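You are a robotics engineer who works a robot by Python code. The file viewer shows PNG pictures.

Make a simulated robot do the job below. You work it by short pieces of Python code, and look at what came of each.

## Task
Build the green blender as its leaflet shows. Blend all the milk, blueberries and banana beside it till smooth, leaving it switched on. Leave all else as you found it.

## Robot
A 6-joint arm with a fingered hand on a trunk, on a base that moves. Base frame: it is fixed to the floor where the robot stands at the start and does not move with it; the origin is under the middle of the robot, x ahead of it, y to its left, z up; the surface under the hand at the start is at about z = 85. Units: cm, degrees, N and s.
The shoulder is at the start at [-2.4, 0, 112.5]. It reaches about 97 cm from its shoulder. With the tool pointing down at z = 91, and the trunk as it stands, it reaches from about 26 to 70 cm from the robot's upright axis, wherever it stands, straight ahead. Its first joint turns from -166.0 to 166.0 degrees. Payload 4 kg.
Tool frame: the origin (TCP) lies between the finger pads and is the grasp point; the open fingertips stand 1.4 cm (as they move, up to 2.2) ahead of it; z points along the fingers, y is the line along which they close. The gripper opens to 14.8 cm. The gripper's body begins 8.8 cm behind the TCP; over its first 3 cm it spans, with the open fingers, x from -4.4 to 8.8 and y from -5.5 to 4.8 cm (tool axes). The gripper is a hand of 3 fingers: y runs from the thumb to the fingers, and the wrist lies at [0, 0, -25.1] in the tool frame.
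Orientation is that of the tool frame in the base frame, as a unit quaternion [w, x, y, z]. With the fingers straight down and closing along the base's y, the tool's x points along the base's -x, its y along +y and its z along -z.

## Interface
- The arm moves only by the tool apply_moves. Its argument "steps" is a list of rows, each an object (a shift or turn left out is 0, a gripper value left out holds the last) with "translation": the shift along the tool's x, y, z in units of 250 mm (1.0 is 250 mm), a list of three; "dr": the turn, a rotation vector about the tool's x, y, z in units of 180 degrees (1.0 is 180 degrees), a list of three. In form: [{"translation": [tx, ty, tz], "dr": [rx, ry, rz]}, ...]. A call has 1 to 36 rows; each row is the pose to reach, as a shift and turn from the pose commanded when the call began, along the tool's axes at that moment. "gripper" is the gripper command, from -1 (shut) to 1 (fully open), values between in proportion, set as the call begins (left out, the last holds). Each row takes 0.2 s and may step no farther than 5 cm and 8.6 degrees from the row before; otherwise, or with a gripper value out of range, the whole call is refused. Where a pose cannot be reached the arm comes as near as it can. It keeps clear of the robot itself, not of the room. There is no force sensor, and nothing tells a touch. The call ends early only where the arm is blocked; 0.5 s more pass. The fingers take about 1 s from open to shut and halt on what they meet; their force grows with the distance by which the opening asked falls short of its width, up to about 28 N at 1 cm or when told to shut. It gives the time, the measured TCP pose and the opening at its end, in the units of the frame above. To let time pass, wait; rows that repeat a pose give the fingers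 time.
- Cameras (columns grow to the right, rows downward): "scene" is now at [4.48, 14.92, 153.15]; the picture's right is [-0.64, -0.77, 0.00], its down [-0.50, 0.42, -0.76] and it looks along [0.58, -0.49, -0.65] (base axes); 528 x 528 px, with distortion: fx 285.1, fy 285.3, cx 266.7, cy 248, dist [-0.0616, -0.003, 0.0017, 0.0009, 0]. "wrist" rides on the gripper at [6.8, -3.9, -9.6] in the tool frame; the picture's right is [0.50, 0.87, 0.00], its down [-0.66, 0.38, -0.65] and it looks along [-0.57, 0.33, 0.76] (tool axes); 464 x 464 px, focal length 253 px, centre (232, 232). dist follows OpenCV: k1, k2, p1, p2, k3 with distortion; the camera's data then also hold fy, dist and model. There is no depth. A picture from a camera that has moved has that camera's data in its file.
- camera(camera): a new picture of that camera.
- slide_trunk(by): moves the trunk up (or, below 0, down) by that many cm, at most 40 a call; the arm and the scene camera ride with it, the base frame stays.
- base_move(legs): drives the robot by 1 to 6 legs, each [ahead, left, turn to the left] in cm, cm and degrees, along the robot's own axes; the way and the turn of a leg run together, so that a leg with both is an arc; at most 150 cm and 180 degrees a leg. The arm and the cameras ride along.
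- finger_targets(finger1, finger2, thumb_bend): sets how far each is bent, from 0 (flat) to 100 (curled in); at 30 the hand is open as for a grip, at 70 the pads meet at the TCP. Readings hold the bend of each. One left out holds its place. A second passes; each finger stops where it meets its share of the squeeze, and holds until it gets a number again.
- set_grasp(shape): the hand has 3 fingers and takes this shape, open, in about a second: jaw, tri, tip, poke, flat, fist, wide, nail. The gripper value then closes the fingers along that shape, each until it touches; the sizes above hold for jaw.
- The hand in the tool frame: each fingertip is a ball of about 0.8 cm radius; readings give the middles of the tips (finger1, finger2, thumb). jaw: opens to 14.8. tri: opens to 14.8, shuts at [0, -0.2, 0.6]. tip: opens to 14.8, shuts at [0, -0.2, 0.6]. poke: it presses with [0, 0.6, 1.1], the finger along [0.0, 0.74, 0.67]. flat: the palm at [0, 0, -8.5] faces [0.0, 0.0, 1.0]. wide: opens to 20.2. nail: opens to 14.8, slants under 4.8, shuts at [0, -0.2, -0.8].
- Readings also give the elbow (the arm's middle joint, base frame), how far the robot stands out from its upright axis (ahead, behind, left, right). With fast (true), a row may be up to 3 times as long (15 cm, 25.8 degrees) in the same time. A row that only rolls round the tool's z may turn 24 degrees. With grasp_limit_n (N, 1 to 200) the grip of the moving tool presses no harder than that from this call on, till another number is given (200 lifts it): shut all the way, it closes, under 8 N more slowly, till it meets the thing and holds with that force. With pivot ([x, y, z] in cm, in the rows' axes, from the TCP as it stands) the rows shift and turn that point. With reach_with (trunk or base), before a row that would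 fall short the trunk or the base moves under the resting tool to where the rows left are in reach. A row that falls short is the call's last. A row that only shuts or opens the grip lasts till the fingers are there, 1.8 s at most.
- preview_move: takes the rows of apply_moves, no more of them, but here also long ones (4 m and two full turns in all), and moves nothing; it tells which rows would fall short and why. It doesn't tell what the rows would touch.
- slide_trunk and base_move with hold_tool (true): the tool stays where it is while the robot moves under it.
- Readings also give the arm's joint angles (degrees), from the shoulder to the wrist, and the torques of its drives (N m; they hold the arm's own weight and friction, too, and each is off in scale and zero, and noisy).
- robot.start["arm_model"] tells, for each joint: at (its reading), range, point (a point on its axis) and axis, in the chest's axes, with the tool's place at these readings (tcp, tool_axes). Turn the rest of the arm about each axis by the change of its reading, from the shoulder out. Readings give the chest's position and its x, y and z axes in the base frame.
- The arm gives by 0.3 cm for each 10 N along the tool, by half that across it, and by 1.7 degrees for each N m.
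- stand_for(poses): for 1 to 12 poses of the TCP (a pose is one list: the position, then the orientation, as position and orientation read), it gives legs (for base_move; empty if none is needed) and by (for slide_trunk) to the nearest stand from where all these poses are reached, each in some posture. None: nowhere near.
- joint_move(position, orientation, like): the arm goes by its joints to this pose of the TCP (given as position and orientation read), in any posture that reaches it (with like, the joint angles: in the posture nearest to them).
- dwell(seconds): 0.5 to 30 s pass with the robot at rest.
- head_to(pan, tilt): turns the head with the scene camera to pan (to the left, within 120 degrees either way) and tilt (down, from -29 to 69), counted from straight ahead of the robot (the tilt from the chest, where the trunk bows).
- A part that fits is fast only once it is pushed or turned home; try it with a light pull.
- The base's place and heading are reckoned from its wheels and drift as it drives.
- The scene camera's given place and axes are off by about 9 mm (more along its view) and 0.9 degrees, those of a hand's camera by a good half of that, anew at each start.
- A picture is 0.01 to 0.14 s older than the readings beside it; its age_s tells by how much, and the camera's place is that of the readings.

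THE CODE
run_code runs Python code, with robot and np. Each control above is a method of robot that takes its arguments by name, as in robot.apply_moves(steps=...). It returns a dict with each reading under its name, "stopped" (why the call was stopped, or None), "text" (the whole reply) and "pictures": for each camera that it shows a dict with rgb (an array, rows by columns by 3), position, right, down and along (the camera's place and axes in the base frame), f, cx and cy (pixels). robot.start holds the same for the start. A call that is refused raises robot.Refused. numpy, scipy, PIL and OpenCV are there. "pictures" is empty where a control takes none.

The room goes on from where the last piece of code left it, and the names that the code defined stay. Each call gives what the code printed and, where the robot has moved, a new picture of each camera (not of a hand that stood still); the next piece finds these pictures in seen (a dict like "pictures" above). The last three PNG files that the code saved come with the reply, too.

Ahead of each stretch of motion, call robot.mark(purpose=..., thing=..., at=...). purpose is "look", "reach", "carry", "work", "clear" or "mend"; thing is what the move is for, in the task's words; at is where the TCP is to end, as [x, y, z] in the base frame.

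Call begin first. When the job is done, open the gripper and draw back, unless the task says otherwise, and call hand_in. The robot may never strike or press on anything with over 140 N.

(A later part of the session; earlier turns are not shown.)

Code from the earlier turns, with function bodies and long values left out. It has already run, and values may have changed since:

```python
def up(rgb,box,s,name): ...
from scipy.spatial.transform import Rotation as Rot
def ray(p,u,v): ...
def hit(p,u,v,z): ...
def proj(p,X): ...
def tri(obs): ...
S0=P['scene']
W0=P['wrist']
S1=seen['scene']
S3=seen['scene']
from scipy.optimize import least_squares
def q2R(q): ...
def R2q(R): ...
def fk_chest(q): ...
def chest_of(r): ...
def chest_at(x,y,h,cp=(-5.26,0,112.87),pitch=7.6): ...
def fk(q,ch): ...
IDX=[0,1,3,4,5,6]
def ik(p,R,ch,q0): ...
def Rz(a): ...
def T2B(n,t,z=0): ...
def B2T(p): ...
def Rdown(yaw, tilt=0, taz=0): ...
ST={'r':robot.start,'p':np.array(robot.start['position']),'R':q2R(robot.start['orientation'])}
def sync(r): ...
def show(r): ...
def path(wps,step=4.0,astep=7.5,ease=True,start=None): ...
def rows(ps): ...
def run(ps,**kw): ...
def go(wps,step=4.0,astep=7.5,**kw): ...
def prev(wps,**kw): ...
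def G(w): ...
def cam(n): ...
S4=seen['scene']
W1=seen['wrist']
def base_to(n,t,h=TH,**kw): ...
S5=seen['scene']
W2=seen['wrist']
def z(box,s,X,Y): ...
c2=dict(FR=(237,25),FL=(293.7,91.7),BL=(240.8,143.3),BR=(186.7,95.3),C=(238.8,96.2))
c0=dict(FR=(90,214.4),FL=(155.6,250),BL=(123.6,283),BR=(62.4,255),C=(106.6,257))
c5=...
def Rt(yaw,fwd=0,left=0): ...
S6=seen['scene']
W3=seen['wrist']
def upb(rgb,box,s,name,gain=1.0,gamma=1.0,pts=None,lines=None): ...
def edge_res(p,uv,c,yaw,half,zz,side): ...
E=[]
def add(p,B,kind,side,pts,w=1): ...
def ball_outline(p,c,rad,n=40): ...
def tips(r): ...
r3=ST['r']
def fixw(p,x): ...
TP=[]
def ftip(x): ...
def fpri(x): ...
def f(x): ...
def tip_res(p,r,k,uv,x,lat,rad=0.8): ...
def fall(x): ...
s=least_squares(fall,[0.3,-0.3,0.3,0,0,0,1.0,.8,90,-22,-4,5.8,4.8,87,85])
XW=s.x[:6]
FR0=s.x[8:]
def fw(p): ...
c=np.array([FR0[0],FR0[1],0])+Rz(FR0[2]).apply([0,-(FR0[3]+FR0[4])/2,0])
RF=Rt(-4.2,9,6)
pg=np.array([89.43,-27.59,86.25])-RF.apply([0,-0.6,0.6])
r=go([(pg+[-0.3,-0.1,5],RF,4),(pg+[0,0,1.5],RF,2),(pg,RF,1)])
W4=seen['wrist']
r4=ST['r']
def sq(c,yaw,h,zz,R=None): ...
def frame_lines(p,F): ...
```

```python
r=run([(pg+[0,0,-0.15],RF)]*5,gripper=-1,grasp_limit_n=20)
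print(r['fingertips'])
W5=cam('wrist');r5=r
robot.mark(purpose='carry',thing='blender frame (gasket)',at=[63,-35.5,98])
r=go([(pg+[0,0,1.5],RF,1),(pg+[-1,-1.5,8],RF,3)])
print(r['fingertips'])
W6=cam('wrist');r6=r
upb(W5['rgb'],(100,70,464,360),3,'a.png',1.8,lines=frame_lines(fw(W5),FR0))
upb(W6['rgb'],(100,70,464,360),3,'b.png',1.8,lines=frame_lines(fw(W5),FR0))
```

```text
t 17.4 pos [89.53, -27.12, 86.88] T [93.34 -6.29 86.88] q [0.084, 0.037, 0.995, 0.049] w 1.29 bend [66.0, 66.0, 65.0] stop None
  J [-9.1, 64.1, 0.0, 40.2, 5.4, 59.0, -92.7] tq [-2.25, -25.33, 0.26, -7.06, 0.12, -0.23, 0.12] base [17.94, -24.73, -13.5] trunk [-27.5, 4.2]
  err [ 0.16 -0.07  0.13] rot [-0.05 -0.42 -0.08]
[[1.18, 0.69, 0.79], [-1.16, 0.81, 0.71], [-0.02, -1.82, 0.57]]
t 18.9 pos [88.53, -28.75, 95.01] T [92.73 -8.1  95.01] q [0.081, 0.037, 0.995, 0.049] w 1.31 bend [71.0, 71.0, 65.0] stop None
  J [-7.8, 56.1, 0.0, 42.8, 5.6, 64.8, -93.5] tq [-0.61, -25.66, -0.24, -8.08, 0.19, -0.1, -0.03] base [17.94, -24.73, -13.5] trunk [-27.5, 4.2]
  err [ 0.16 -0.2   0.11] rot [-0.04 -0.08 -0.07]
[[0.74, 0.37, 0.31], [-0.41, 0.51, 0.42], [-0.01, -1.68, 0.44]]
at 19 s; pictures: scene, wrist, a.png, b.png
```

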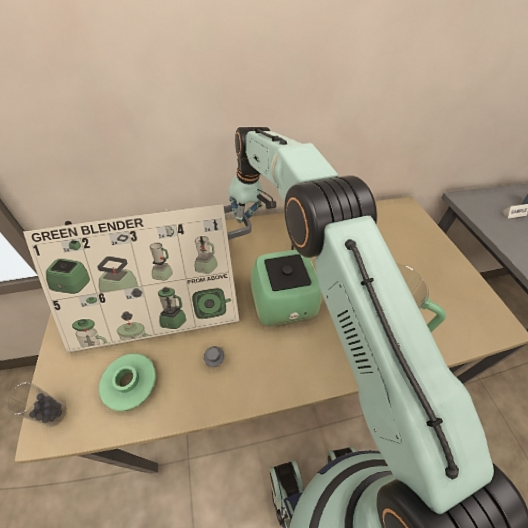

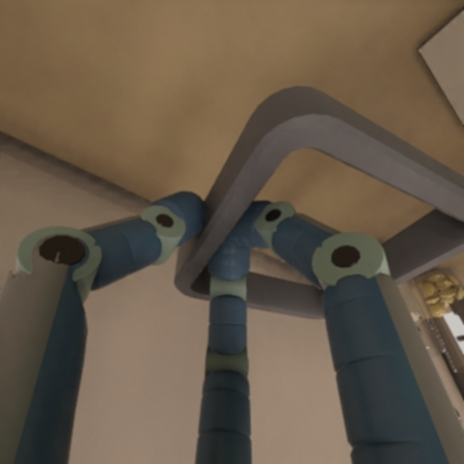

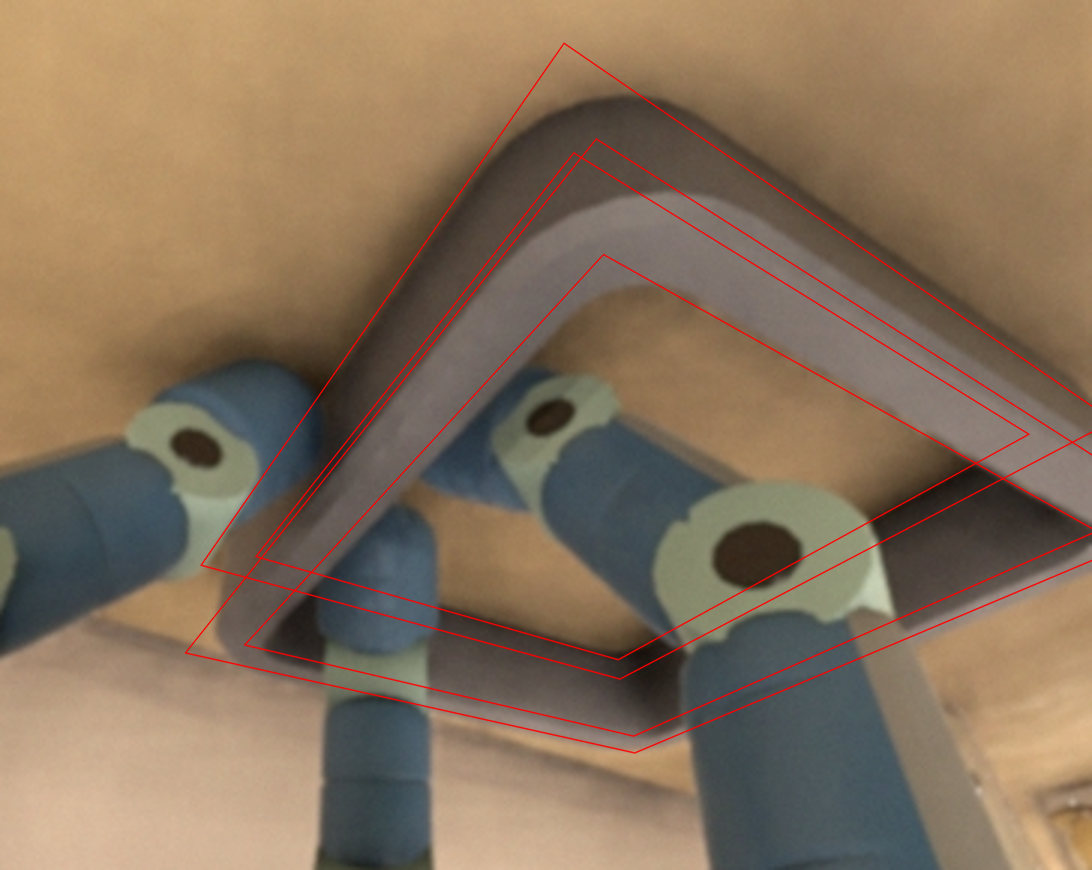

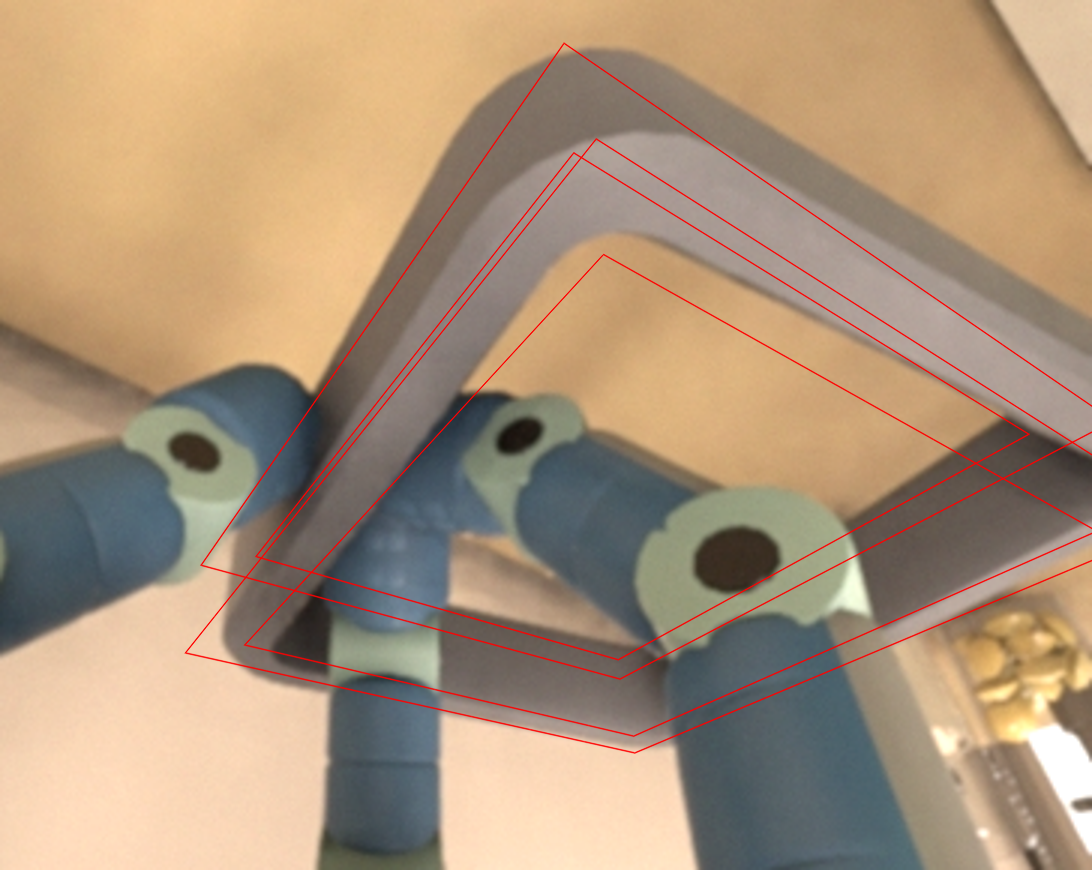

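```python
def line_res(p,uv,A,B):
    o,d=ray(p,*uv); n=np.cross(A-o,B-o); n/=np.linalg.norm(n); return float(d@n)*p['f']
def sq_edge(c,R,h,zz,side):
    a={'N':([-h,-h],[-h,h]),'F':([h,-h],[h,h]),'R':([-h,-h],[h,-h]),'L':([-h,h],[h,h])}[side]
    return [c+R.apply([*q,zz]) for q in a]
HO,HI,HF=5.9,5.0,2.0
def fit_frame(p,B,D,c0,R0):
    def f(x):
        c=x[:3];R=Rot.from_rotvec(np.radians(x[3:]))*R0;e=[]
        for (k,s_),pts in D.items():
            A,Bb=sq_edge(c,R,HO if k[1]=='o' else HI,HF if k[0]=='t' else 0,s_)
            e+=[line_res(p,z(*B,*q),A,Bb) for q in pts]
        return e
    s=least_squares(f,[*c0,0,0,0],loss='soft_l1'); print(s.x,np.std(s.fun))
    return s.x[:3],Rot.from_rotvec(np.radians(s.x[3:]))*R0
D={('bo','R'):[(450,140),(380,280),(325,385)],('bo','N'):[(690,75),(850,170),(1050,288)],('to','R'):[(470,225),(380,375),(270,555)],('to','N'):[(760,165),(900,245),(1070,345)],('ti','R'):[(540,275),(470,380),(330,570)],('ti','N'):[(700,258),(850,335),(1000,410)],('bi','F'):[(450,605),(560,635),(650,660)],('to','F'):[(300,685),(450,712),(640,745)],('bi','L'):[(860,512),(990,428)],('to','L'):[(900,640),(1085,535)],('ti','L'):[(885,630),(1085,515)]}
c,R=fit_frame(fw(W6),((100,70),3),D,[89,-23.5,93],Rz(-4))
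def fl(p,c,R): return [proj(p,c+R.apply(sq((0,0),0,h,zz))) for h in (HO,HI) for zz in (0,HF)]
upb(W6['rgb'],(100,70,464,360),3,'b.png',1.8,lines=fl(fw(W6),c,R))
Rm=q2R(r6['orientation']);FC=Rm.inv().apply(c-r6['position']);FRr=Rm.inv()*R
print(FC,[R.inv().apply(t-c) for t in tips(r6)])
upb(W6['rgb'],(384,250,464,400),7,'a.png',1.5)
for uv in [(441,292),(447,283),(453,330),(459,365)]:
    o,d=ray(fw(W6),*uv); print([B2T(o+d*k).round(1) for k in (30,40,50)])
```

```text
[ 88.14 -23.77  93.24  -0.65  -2.12   3.75] 1.2319810129928528
[1.07 4.73 2.13] [array([-0.19, -4.54,  1.35]), array([ 0.97, -4.48,  1.39]), array([ 0.43, -6.61,  1.08])]
[array([90.2, 14.6, 92. ]), array([91.8, 24. , 88.8]), array([93.3, 33.3, 85.6])]
[array([89.4, 14.5, 91.5]), array([90.7, 23.8, 88.1]), array([92.1, 33.1, 84.6])]
[array([90.9, 15.4, 95.1]), array([92.7, 24.9, 92.8]), array([94.5, 34.5, 90.6])]
[array([91.8, 15.7, 97.6]), array([93.9, 25.3, 96.2]), array([96. , 35. , 94.8])]
at 19 s; pictures: b.png, a.png
```

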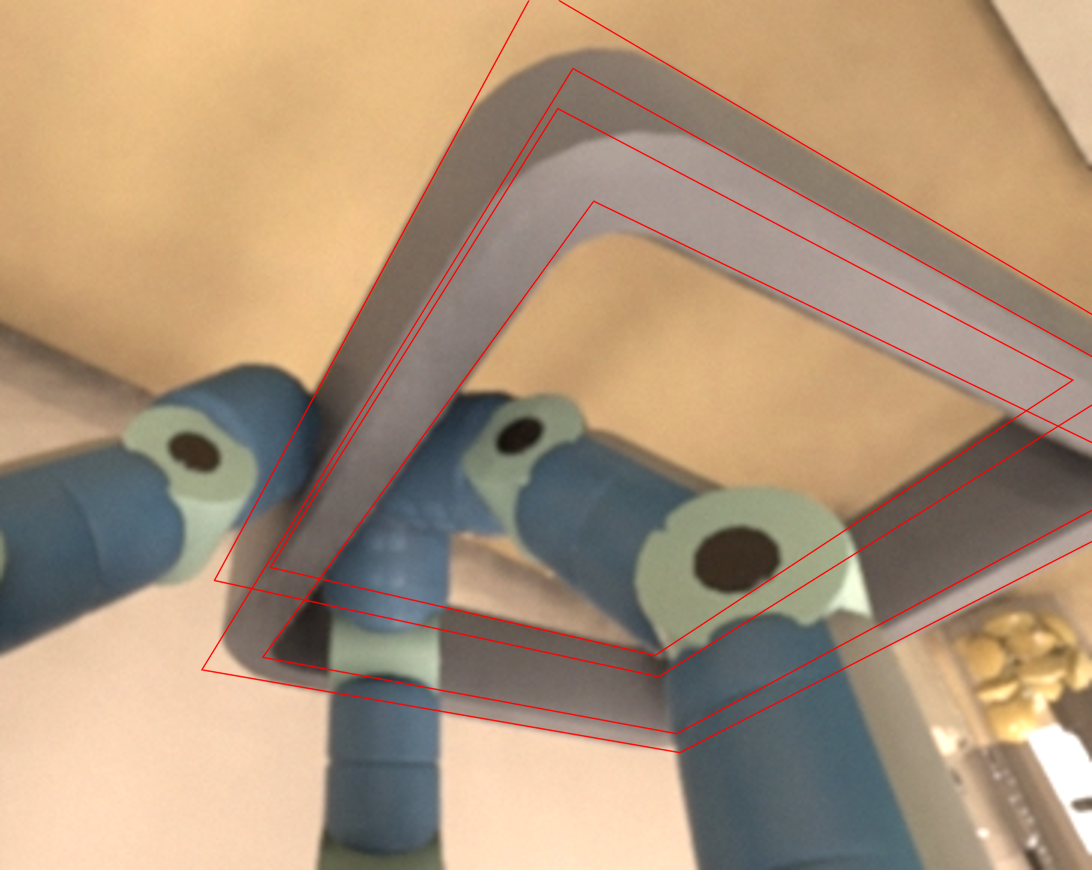

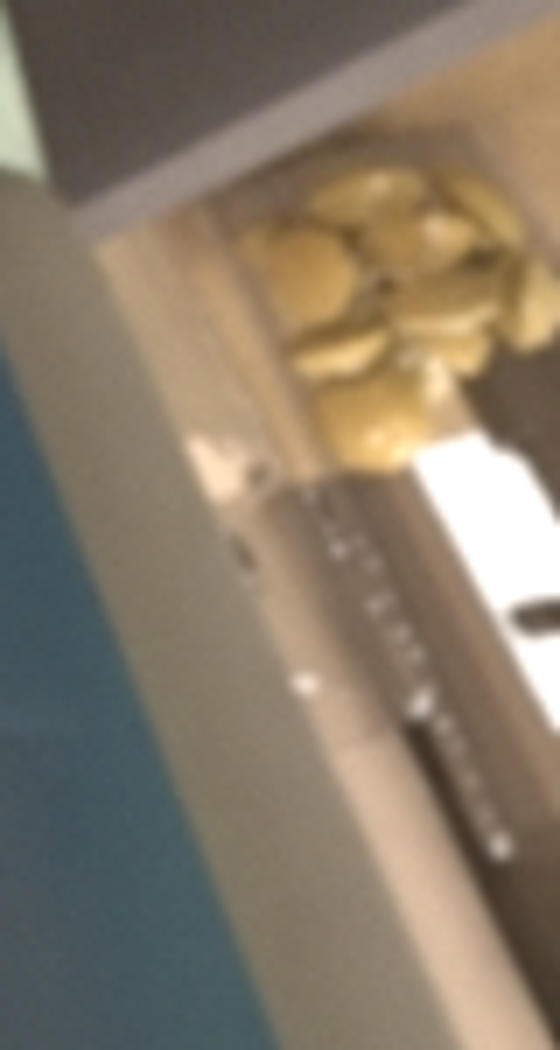

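```python
upb(S5['rgb'],(335,250,455,365),9,'a.png')
upb(S4['rgb'],(275,150,355,240),11,'b.png')
upb(W0['rgb'],(0,0,120,130),8,'c.png',1.8)
```

```text
at 19 s; pictures: a.png, b.png, c.png
```

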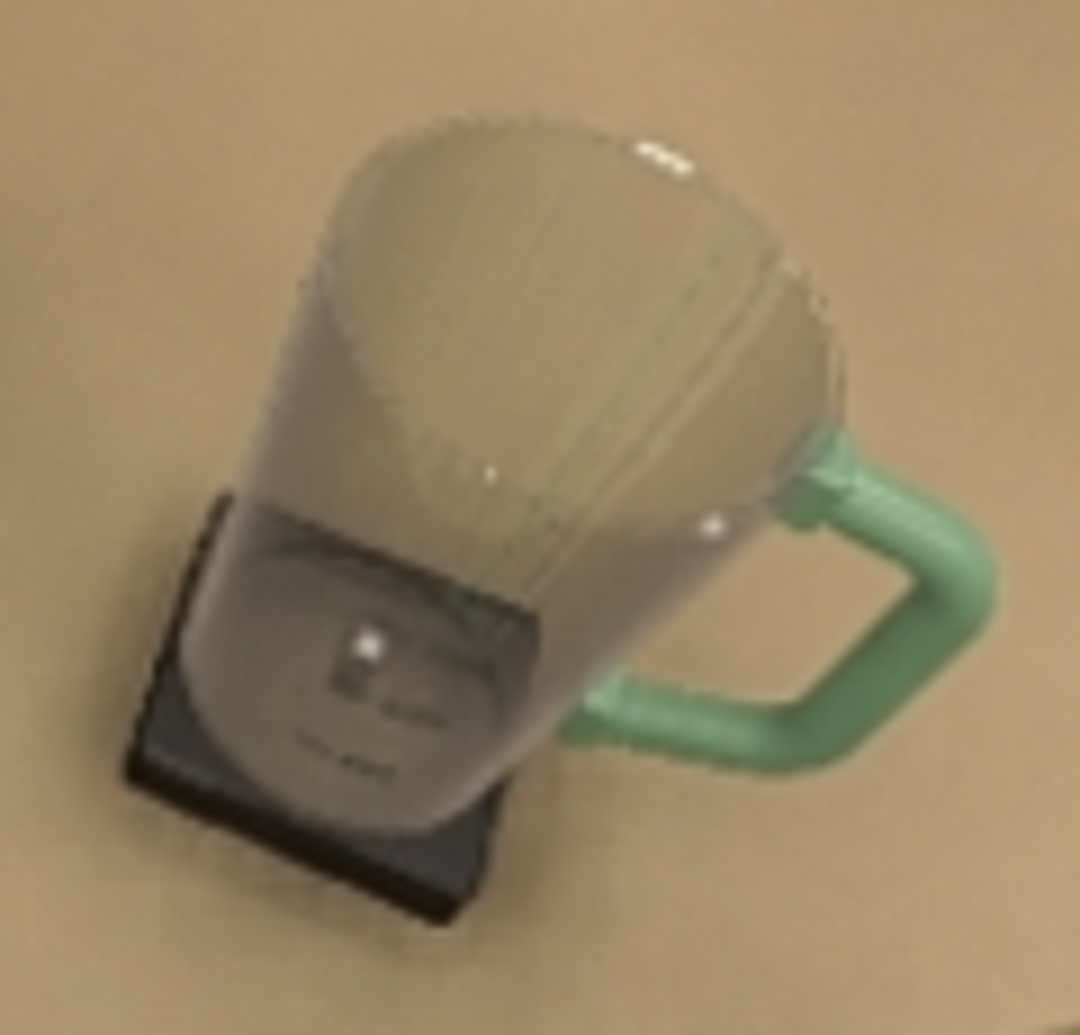

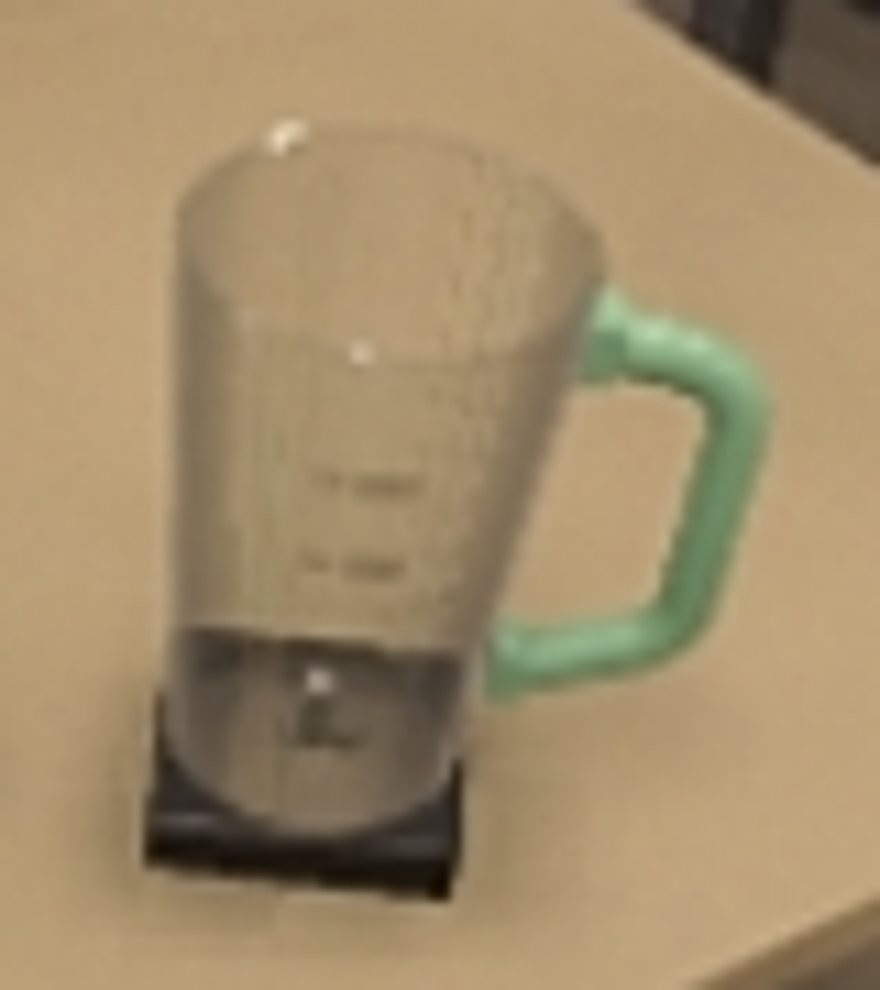

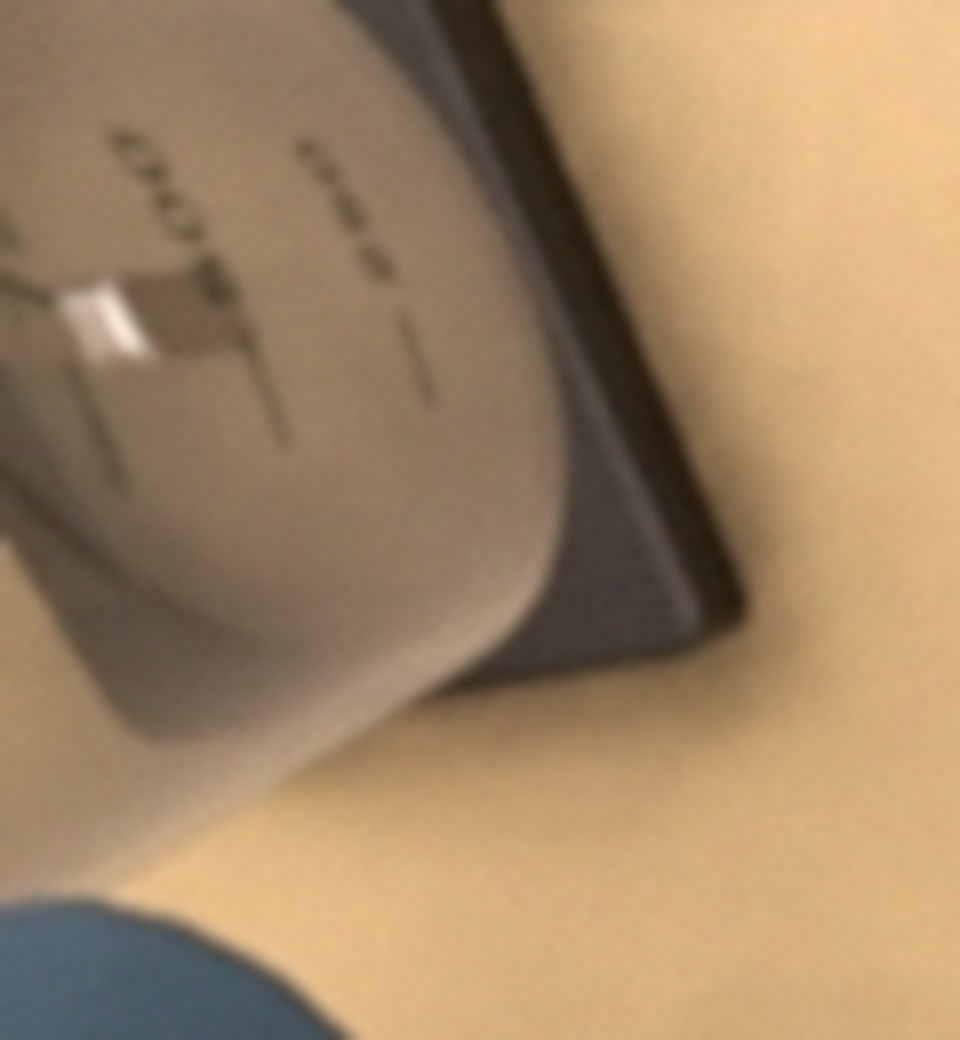

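```python
PIC={'S0':(S0,'s',0),'S1':(S1,'s',0),'S3':(S3,'s',0),'S4':(S4,'s',0),'W0':(W0,'w',0),'W1':(W1,'w',0),'S5':(S5,'s',1),'S6':(S6,'s',1),'W2':(W2,'w',1),'W3':(W3,'w',1),'W6':(W6,'w',1)}
OBS={'TL':dict(S0=(46,221.4),S1=(238.9,176),S3=(114.6,34.1),S5=(23.3,231.3),W0=(311.3,450),W1=(163,323.5)),
'TR':dict(S0=(200.8,186.4),S1=(379,188.6),S3=(282.5,13.5),S5=(222.8,204),W0=(128.8,412.5),W2=(252.6,269.3)),
'BL':dict(S0=(86.2,326),S1=(232.4,271.4),S3=(150.5,153.2),S5=(68,352.5),W0=(335,311.3),W1=(231,209)),
'BR':dict(S0=(224.6,278),S1=(364,285.4),S3=(289.2,131.7),S5=(239.3,321),W0=(207.5,229.5),W2=(321.3,101.7),W1=(68,38)),
'foot':dict(W0=(156,277),W2=(242.9,170.3),W3=(342,69.2),W6=(419,49.5)),
'cap':dict(S0=(211.8,298.6),S3=(272.3,149.5),S1=(344.8,298),W0=(267.5,233),W2=(399,100),W1=(136,51.5)),
'lid':dict(S0=(145,326.6),S3=(205,162.5),S1=(277.5,294.3),W0=(339,277.3),W1=(225,150)),
}
for k,s0,s1,s3,s4 in [('FL',(247.6,244.8),(403.2,263.6),(321.3,97.8),(225.8,203.2)),('FR',(274,236.4),(435.4,266.8),(353,94),(252.4,194)),('BL',(236.2,228),(396,241.8),(312.4,76),(212.8,186.4)),('BR',None,(426.6,244.2),(342.4,72.7),(238.4,178))]:
    OBS['p'+k]=dict(W0=c0[k],W2=c2[k],S5=c5[k],S1=s1,S3=s3,S4=s4)
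    if s0: OBS['p'+k]['S0']=s0
KNOWN=[('S6',tips(r3)[0],z((220,160),12,278,645)),('S6',tips(r3)[1],z((220,160),12,200,455)),('S6',tips(r3)[2],z((220,160),12,455,515))]
def drift(p,d):
    R=Rz(d[2]);q=dict(p);q['position']=R.apply(p['position'])+[d[0],d[1],0]
    for k in('right','down','along'):q[k]=R.apply(p[k])
    return q
def BA(ref=1):
    global XW,XS,DR,PT
    names=list(OBS);st=sorted({v[2] for v in PIC.values()}-{ref})
    P0=np.array([tri([(PIC[k][0],*uv) for k,uv in OBS[n].items()])[0] for n in names])
    def un(x): return x[:6],x[6:12],{ref:np.zeros(3),**{s:x[12+3*i:15+3*i] for i,s in enumerate(st)}},x[12+3*len(st):].reshape(-1,3)
    def f(x):
        xw,xs,dr,pt=un(x); C={k:drift(fixw(p,xw if t=='w' else xs),dr[s]) for k,(p,t,s) in PIC.items()}
        e=[]
        for n,X in zip(names,pt):
            for k,uv in OBS[n].items(): e+=list((proj(C[k],X)[0]-uv)/0.7)
        for k,X,uv in KNOWN: e+=list((proj(fixw(PIC[k][0],xs),X)[0]-uv)/0.8)
        e+=[tip_res(p,r,k,uv,xw,1.0)/0.15 for p,r,k,uv in TP]+list(xw/[.4,.4,.8,.35,.35,.35])+list(xs/[.6,.6,1.2,.6,.6,.6])
        return e
    s=least_squares(f,np.r_[XW,np.zeros(6+3*len(st)),P0.ravel()],loss='soft_l1')
    XW,XS,DR,pt=un(s.x);PT=dict(zip(names,pt))
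    print('XW',XW,'XS',XS,'DR',DR,'rms',np.std(s.fun))
    for n in names: print(n,PT[n],B2T(PT[n]))
BA()
def fs(p): return fixw(p,XS)
```

```text
XW [ 0.47 -0.59  1.1   0.06 -0.1   0.16] XS [-0.26  0.73 -0.51  0.28  0.94 -1.21] DR {1: array([0., 0., 0.]), 0: array([ 0.02,  0.03, -0.06])} rms 0.5221142813618187
TL [ 84.7   21.14 111.43] [ 77.77  39.65 111.43]
TR [ 75.71 -19.74 111.58] [ 78.21  -2.2  111.58]
BL [69.85 24.12 85.43] [62.63 39.22 85.43]
BR [ 61.14 -16.79  85.61] [63.35 -2.6  85.61]
foot [ 79.95 -20.63  85.16] [82.54 -2.12 85.16]
cap [54.53 -8.07 88.02] [54.95  4.4  88.02]
lid [56.91 11.17 88.67] [52.94 23.69 88.67]
pFL [ 59.36 -24.89  96.6 ] [ 63.44 -10.9   96.6 ]
pFR [ 57.26 -33.98  96.75] [ 63.44 -20.23  96.75]
pBL [ 68.48 -26.95  96.97] [ 72.79 -10.85  96.97]
pBR [ 66.33 -36.01  97.1 ] [ 72.73 -20.17  97.1 ]
at 19 s; pictures: none, as the robot has not moved
```

```python
B5=((335,250),9);B4=((275,150),11)
print(hit(fs(S5),*z(*B5,122,780),85),hit(fs(S5),*z(*B5,450,930),85),hit(fs(S4),*z(*B4,143,865),85),hit(fs(S4),*z(*B4,452,900),85),hit(fw(W0),*z((0,0),8,752,612),85))
print([hit(fs(S5),*z(*B5,*q),86.6) for q in [(222,492),(540,612)]], tri([(fs(S5),*z(*B5,540,612)),(fs(S4),*z(*B4,468,655))]))
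rim=[(fs(S5),z(*B5,*q)) for q in [(325,265),(400,135),(530,120),(660,155),(790,265),(845,380),(712,525),(490,472),(380,390)]]+[(fs(S4),z(*B4,*q)) for q in [(180,215),(288,135),(400,125),(520,175),(605,265),(360,352),(480,362)]]
def fit_circle(obs,x0,fix={}):
    fr=[i for i in range(4) if i not in fix]
    def full(y):
        x=np.array(x0,float);x[fr]=y
        for i,v in fix.items():x[i]=v
        return x
    def f(y):
        x=full(y);return [np.linalg.norm(hit(p,*uv,x[2])[:2]-x[:2])-x[3] for p,uv in obs]
    s=least_squares(f,np.array(x0,float)[fr]);print('circle',full(s.x),'T',B2T(full(s.x)[:3]),np.std(s.fun).round(2));return full(s.x)
fit_circle(rim,[45,-45,104,5.6])
print('pin',tri([(fs(S5),*z(*B5,368,645)),(fs(S4),*z(*B4,318,682)),(fw(W0),*z((0,0),8,105,322))]))
for n,a,b in [('top root',(825,470),(608,335)),('top corner',(960,590),(738,405)),('bot corner',(800,740),(675,630)),('bot root',(595,705),(510,660))]:
    print(n,tri([(fs(S5),*z(*B5,*a)),(fs(S4),*z(*B4,*b))]))
```

```text
[ 46.02 -40.17  85.  ] [ 38.6  -45.78  85.  ] [ 46.3  -40.11  85.  ] [ 38.74 -45.91  85.  ] [ 46.1  -40.14  85.  ]
[array([ 51.78, -47.49,  86.6 ]), array([ 44.59, -53.55,  86.6 ])] (array([ 44.46, -53.37,  86.95]), [0.07, 0.07])
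circle [ 45.18 -46.45 105.11   5.7 ] T [ 54.47 -35.1  105.11] 0.17
pin (array([ 45.16, -46.4 ,  89.45]), [0.07, 0.07, 0.04])
top root (array([ 40.25, -50.58, 102.67]), [0.08, 0.08])
top corner (array([ 36.86, -52.42, 101.24]), [0.04, 0.04])
bot corner (array([ 37.2 , -52.81,  92.75]), [0.03, 0.03])
bot root (array([ 40.61, -49.59,  91.32]), [0.04, 0.04])
at 19 s; pictures: none, as the robot has not moved
```

```python
def tool_for(c,R,oc,oR):
    Rt_=R*oR.inv(); return np.array(c,float)-Rt_.apply(oc),Rt_
PLc=np.array([62.86,-30.46]);
p1,R1=tool_for([*PLc,99.2],Rz(-13),FC,FRr);print(p1,R1.apply([0,0,1]))
r=go([((86,-34,101),Rot.from_rotvec([0,0,-0.05])*RF),((80,-36,103.5),Rot.from_rotvec([0,0,-0.1])*RF),(p1+[4,-0.3,2.2],R1),(p1,R1,2.5)],step=4)
W7=cam('wrist');r7=r
Rm=q2R(r['orientation']);cc=np.array(r['position'])+Rm.apply(FC)
upb(W7['rgb'],(100,20,464,360),3,'a.png',1.6,lines=fl(fw(W7),cc,Rm*FRr)+[proj(fw(W7),sq(PLc,-13,4.67,96.85))])
print(cc,r['fingertips'])
```

```text
[ 62.2  -35.43 100.9 ] [ 0.15  0.07 -0.99]
t 21.5 pos [62.37, -35.64, 100.84] T [ 68.79 -20.7  100.84] q [0.071, 0.15, 0.985, 0.048] w 1.3 bend [71.0, 71.0, 65.0] stop None
  J [4.0, 13.6, 0.0, 111.2, 10.9, 41.0, -98.0] tq [-1.89, -13.42, -0.25, -7.02, 0.1, -0.1, 0.09] base [17.94, -24.73, -13.5] trunk [-27.5, 4.2]
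  err [ 0.17 -0.21 -0.06] rot [ 0.17 -0.39 -0.17]
[ 63.05 -30.67  99.16] [[0.74, 0.37, 0.31], [-0.41, 0.51, 0.42], [-0.01, -1.68, 0.44]]
at 22 s; pictures: scene, wrist, a.png
```

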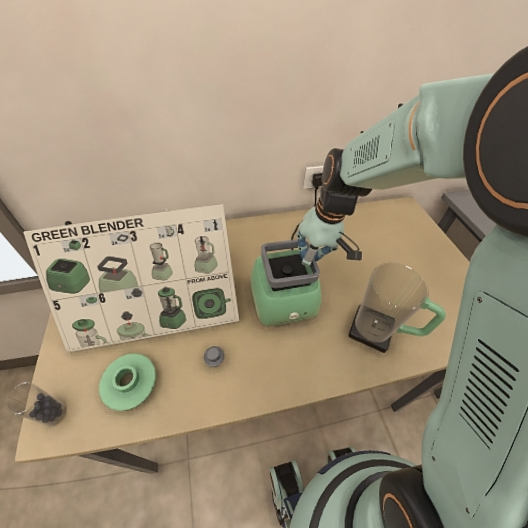

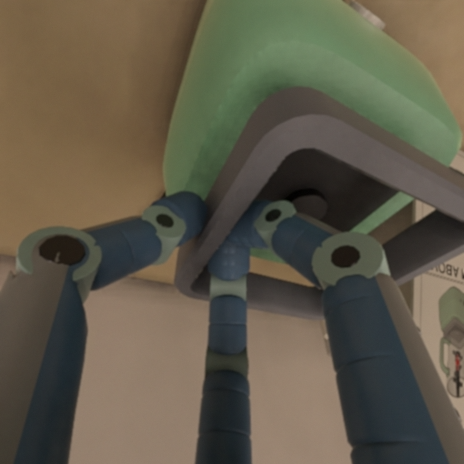

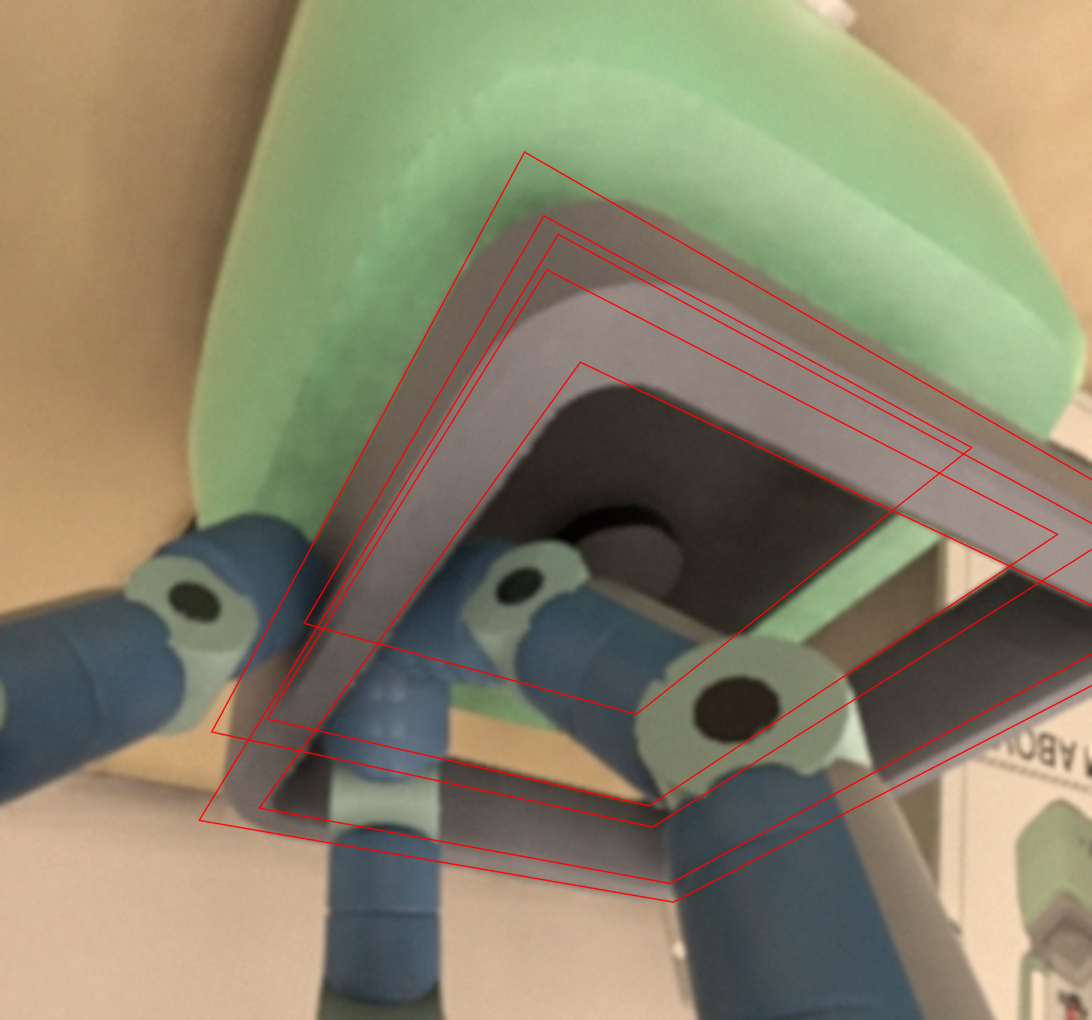

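```python
print(tri([(fw(W7),*z((100,20),3,626,567)),(fw(W2),238.8,96.2),(fw(W0),106.6,257)]))
pa=p1+[-0.17,0.19,0]
r=go([(pa+[0,0,-1.5],R1,0.8),(pa+[0,0,-2.7],R1,0.4)])
W8=cam('wrist');r8=r
Rm=q2R(r['orientation']);cc=np.array(r['position'])+Rm.apply(FC)
upb(W8['rgb'],(100,20,464,360),3,'a.png',1.6,lines=fl(fw(W8),cc,Rm*FRr)+[proj(fw(W8),sq(PLc,-13,4.67,96.85))])
upb(cam('scene')['rgb'],(240,220,340,330),9,'b.png')
print(cc,r['fingertips'])
```

```text
(array([ 62.71, -30.41,  97.78]), [0.14, 0.12, 0.03])
t 22.8 pos [62.15, -35.34, 98.38] T [ 68.51 -20.45  98.38] q [0.07, 0.149, 0.985, 0.046] w 1.34 bend [71.0, 71.0, 64.0] stop None
  J [3.8, 15.8, 0.0, 112.8, 11.7, 37.3, -98.9] tq [-1.02, -12.6, 0.35, -4.35, 0.0, 0.25, 0.08] base [17.94, -24.73, -13.5] trunk [-27.5, 4.2]
  err [ 0.12 -0.1   0.18] rot [-0.04 -0.25 -0.06]
[ 62.82 -30.37  96.68] [[0.74, 0.37, 0.31], [-0.41, 0.51, 0.42], [-0.01, -1.68, 0.44]]
at 23 s; pictures: scene, wrist, a.png, b.png
```

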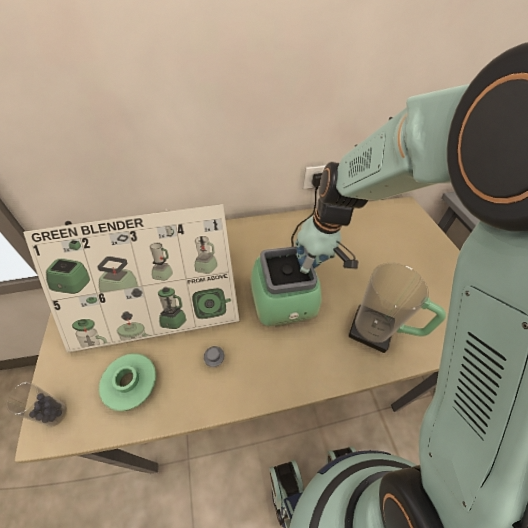

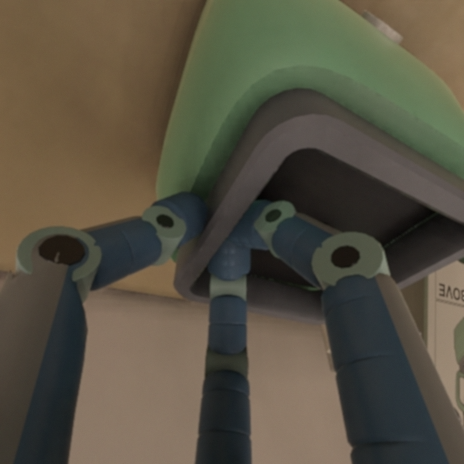

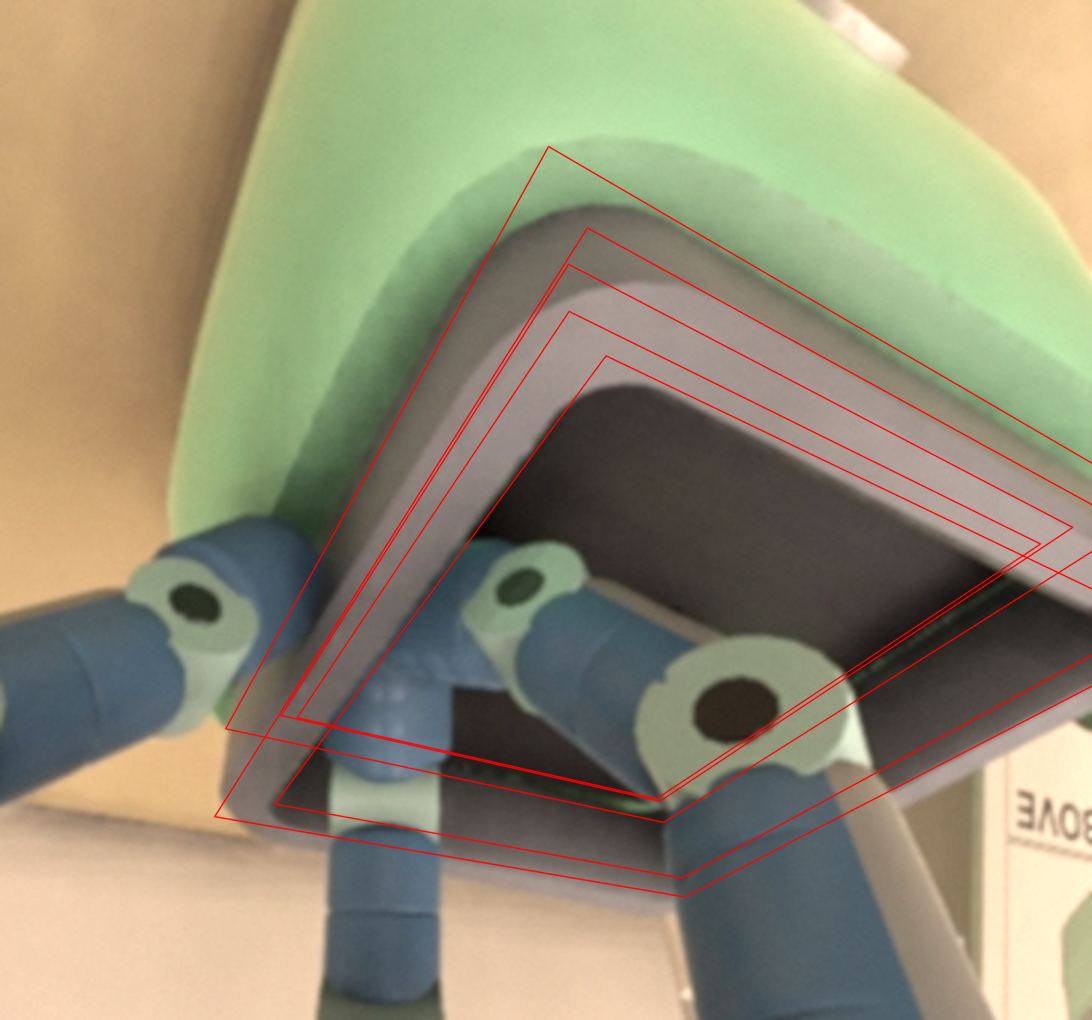

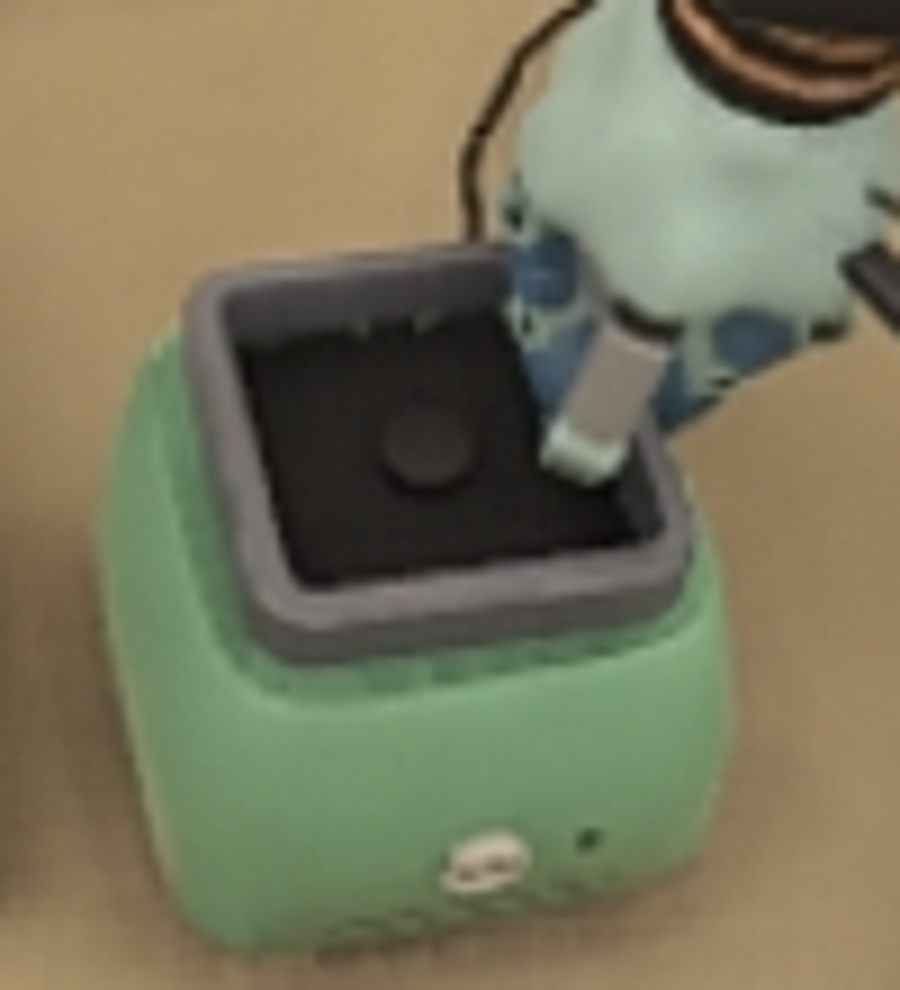

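```python
def jac(r):
    q=np.array(r['joint angles']);ch=chest_of(r);p0,R0,_=fk(q,ch);J=[]
    for i in IDX:
        qq=q.copy();qq[i]+=0.01;p,R,_=fk(qq,ch)
        J.append(np.r_[(p-p0)/100,Rot.from_matrix(R@R0.T).as_rotvec()]/np.radians(.01))
    return np.array(J)
def force(r,rref):
    dt=(np.array(r['joint torques'])-np.array(rref['joint torques']))[IDX]
    w=1/np.array([.8,1.2,.6,.15,.15,.1]);J=jac(r)[:,:3]
    return -np.linalg.lstsq(J*w[:,None],dt*w,rcond=None)[0]
print('F on hand',force(r8,r7))
robot.mark(purpose='work',thing='blender frame (gasket)',at=[62.1,-35.3,97.8])
r=go([(pa+[0,0,-3.3],R1,0.2)])
print('F on hand',force(r,r7),r['fingertips'])
W9=cam('wrist');r9=r
Rm=q2R(r['orientation']);cc=np.array(r['position'])+Rm.apply(FC);print(cc)
upb(W9['rgb'],(100,20,464,360),3,'a.png',1.6)
upb(cam('scene')['rgb'],(240,220,340,330),9,'b.png')
```

```text
F on hand [1.43 0.11 4.27]
t 23.4 pos [62.22, -35.57, 98.35] T [ 68.63 -20.66  98.35] q [0.072, 0.15, 0.985, 0.048] w 1.34 bend [71.0, 72.0, 64.0] stop None
  J [3.9, 16.0, 0.0, 112.7, 12.0, 37.0, -99.2] tq [-0.35, -6.39, -0.16, -1.22, -0.26, 0.15, -0.01] base [17.94, -24.72, -13.5] trunk [-27.5, 4.2]
  err [ 0.19 -0.33  0.75] rot [ 0.16 -0.51 -0.17]
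F on hand [-0.12  1.13 17.48] [[0.74, 0.37, 0.31], [-0.26, 0.47, 0.4], [-0.01, -1.68, 0.44]]
[ 62.91 -30.6   96.67]
at 23 s; pictures: scene, wrist, a.png, b.png
```

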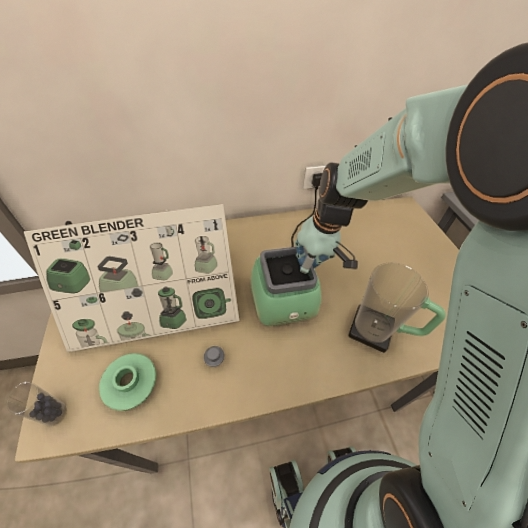

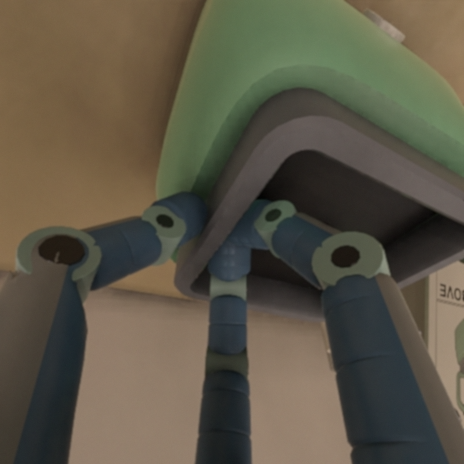

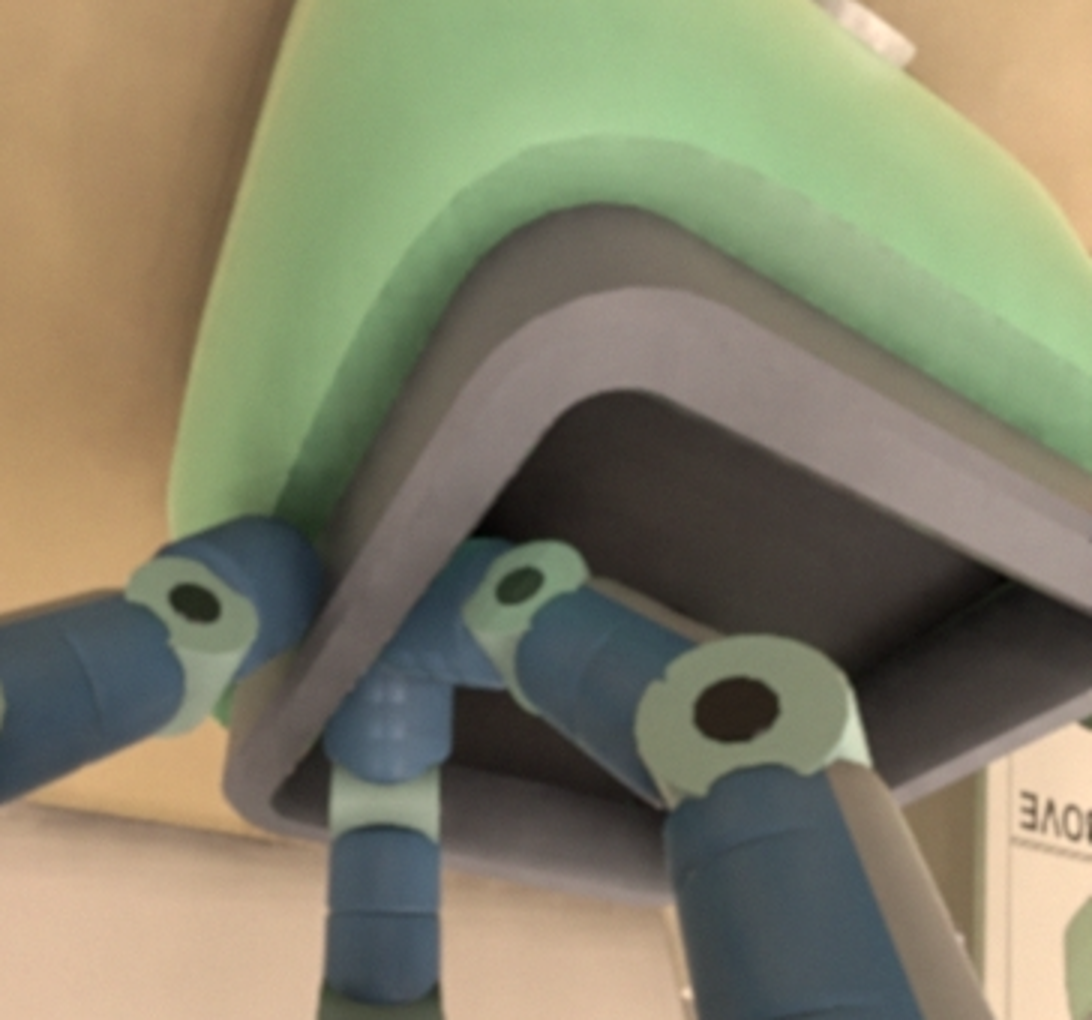

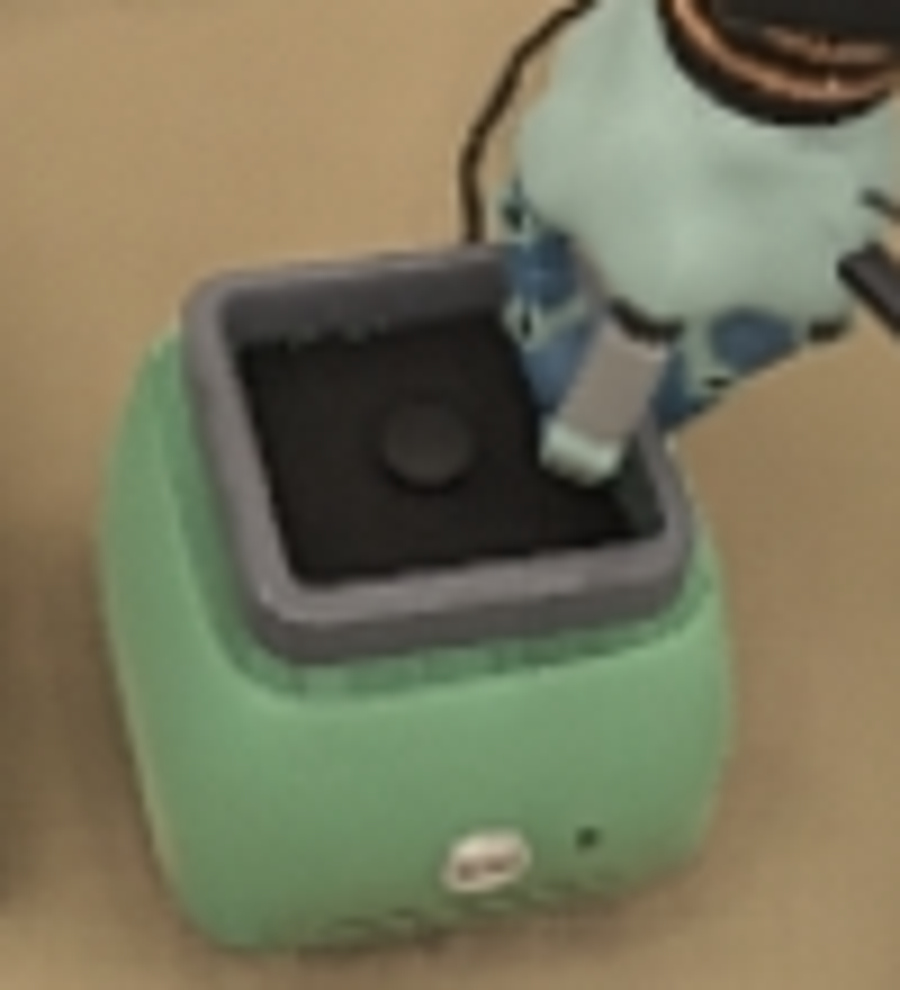

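```python
r=go([(pa+[0,0,-2.25],R1,0.4)])
print('F on hand',force(r,r7),r['fingertips'])
W10=cam('wrist')
upb(W10['rgb'],(100,20,464,360),3,'a.png',1.6)
```

```text
t 24.3 pos [62.21, -35.37, 98.59] T [ 68.57 -20.47  98.59] q [0.069, 0.149, 0.985, 0.048] w 1.35 bend [71.0, 71.0, 64.0] stop None
  J [3.8, 15.7, 0.0, 112.5, 11.6, 37.8, -98.7] tq [-1.66, -14.88, 0.25, -6.58, 0.11, -0.17, 0.02] base [17.94, -24.73, -13.5] trunk [-27.5, 4.2]
  err [ 0.18 -0.13 -0.06] rot [ 0.2  -0.17 -0.04]
F on hand [ 0.09  0.18 -0.56] [[0.74, 0.37, 0.31], [-0.42, 0.57, 0.48], [-0.01, -1.68, 0.44]]
at 24 s; pictures: scene, wrist, a.png
```

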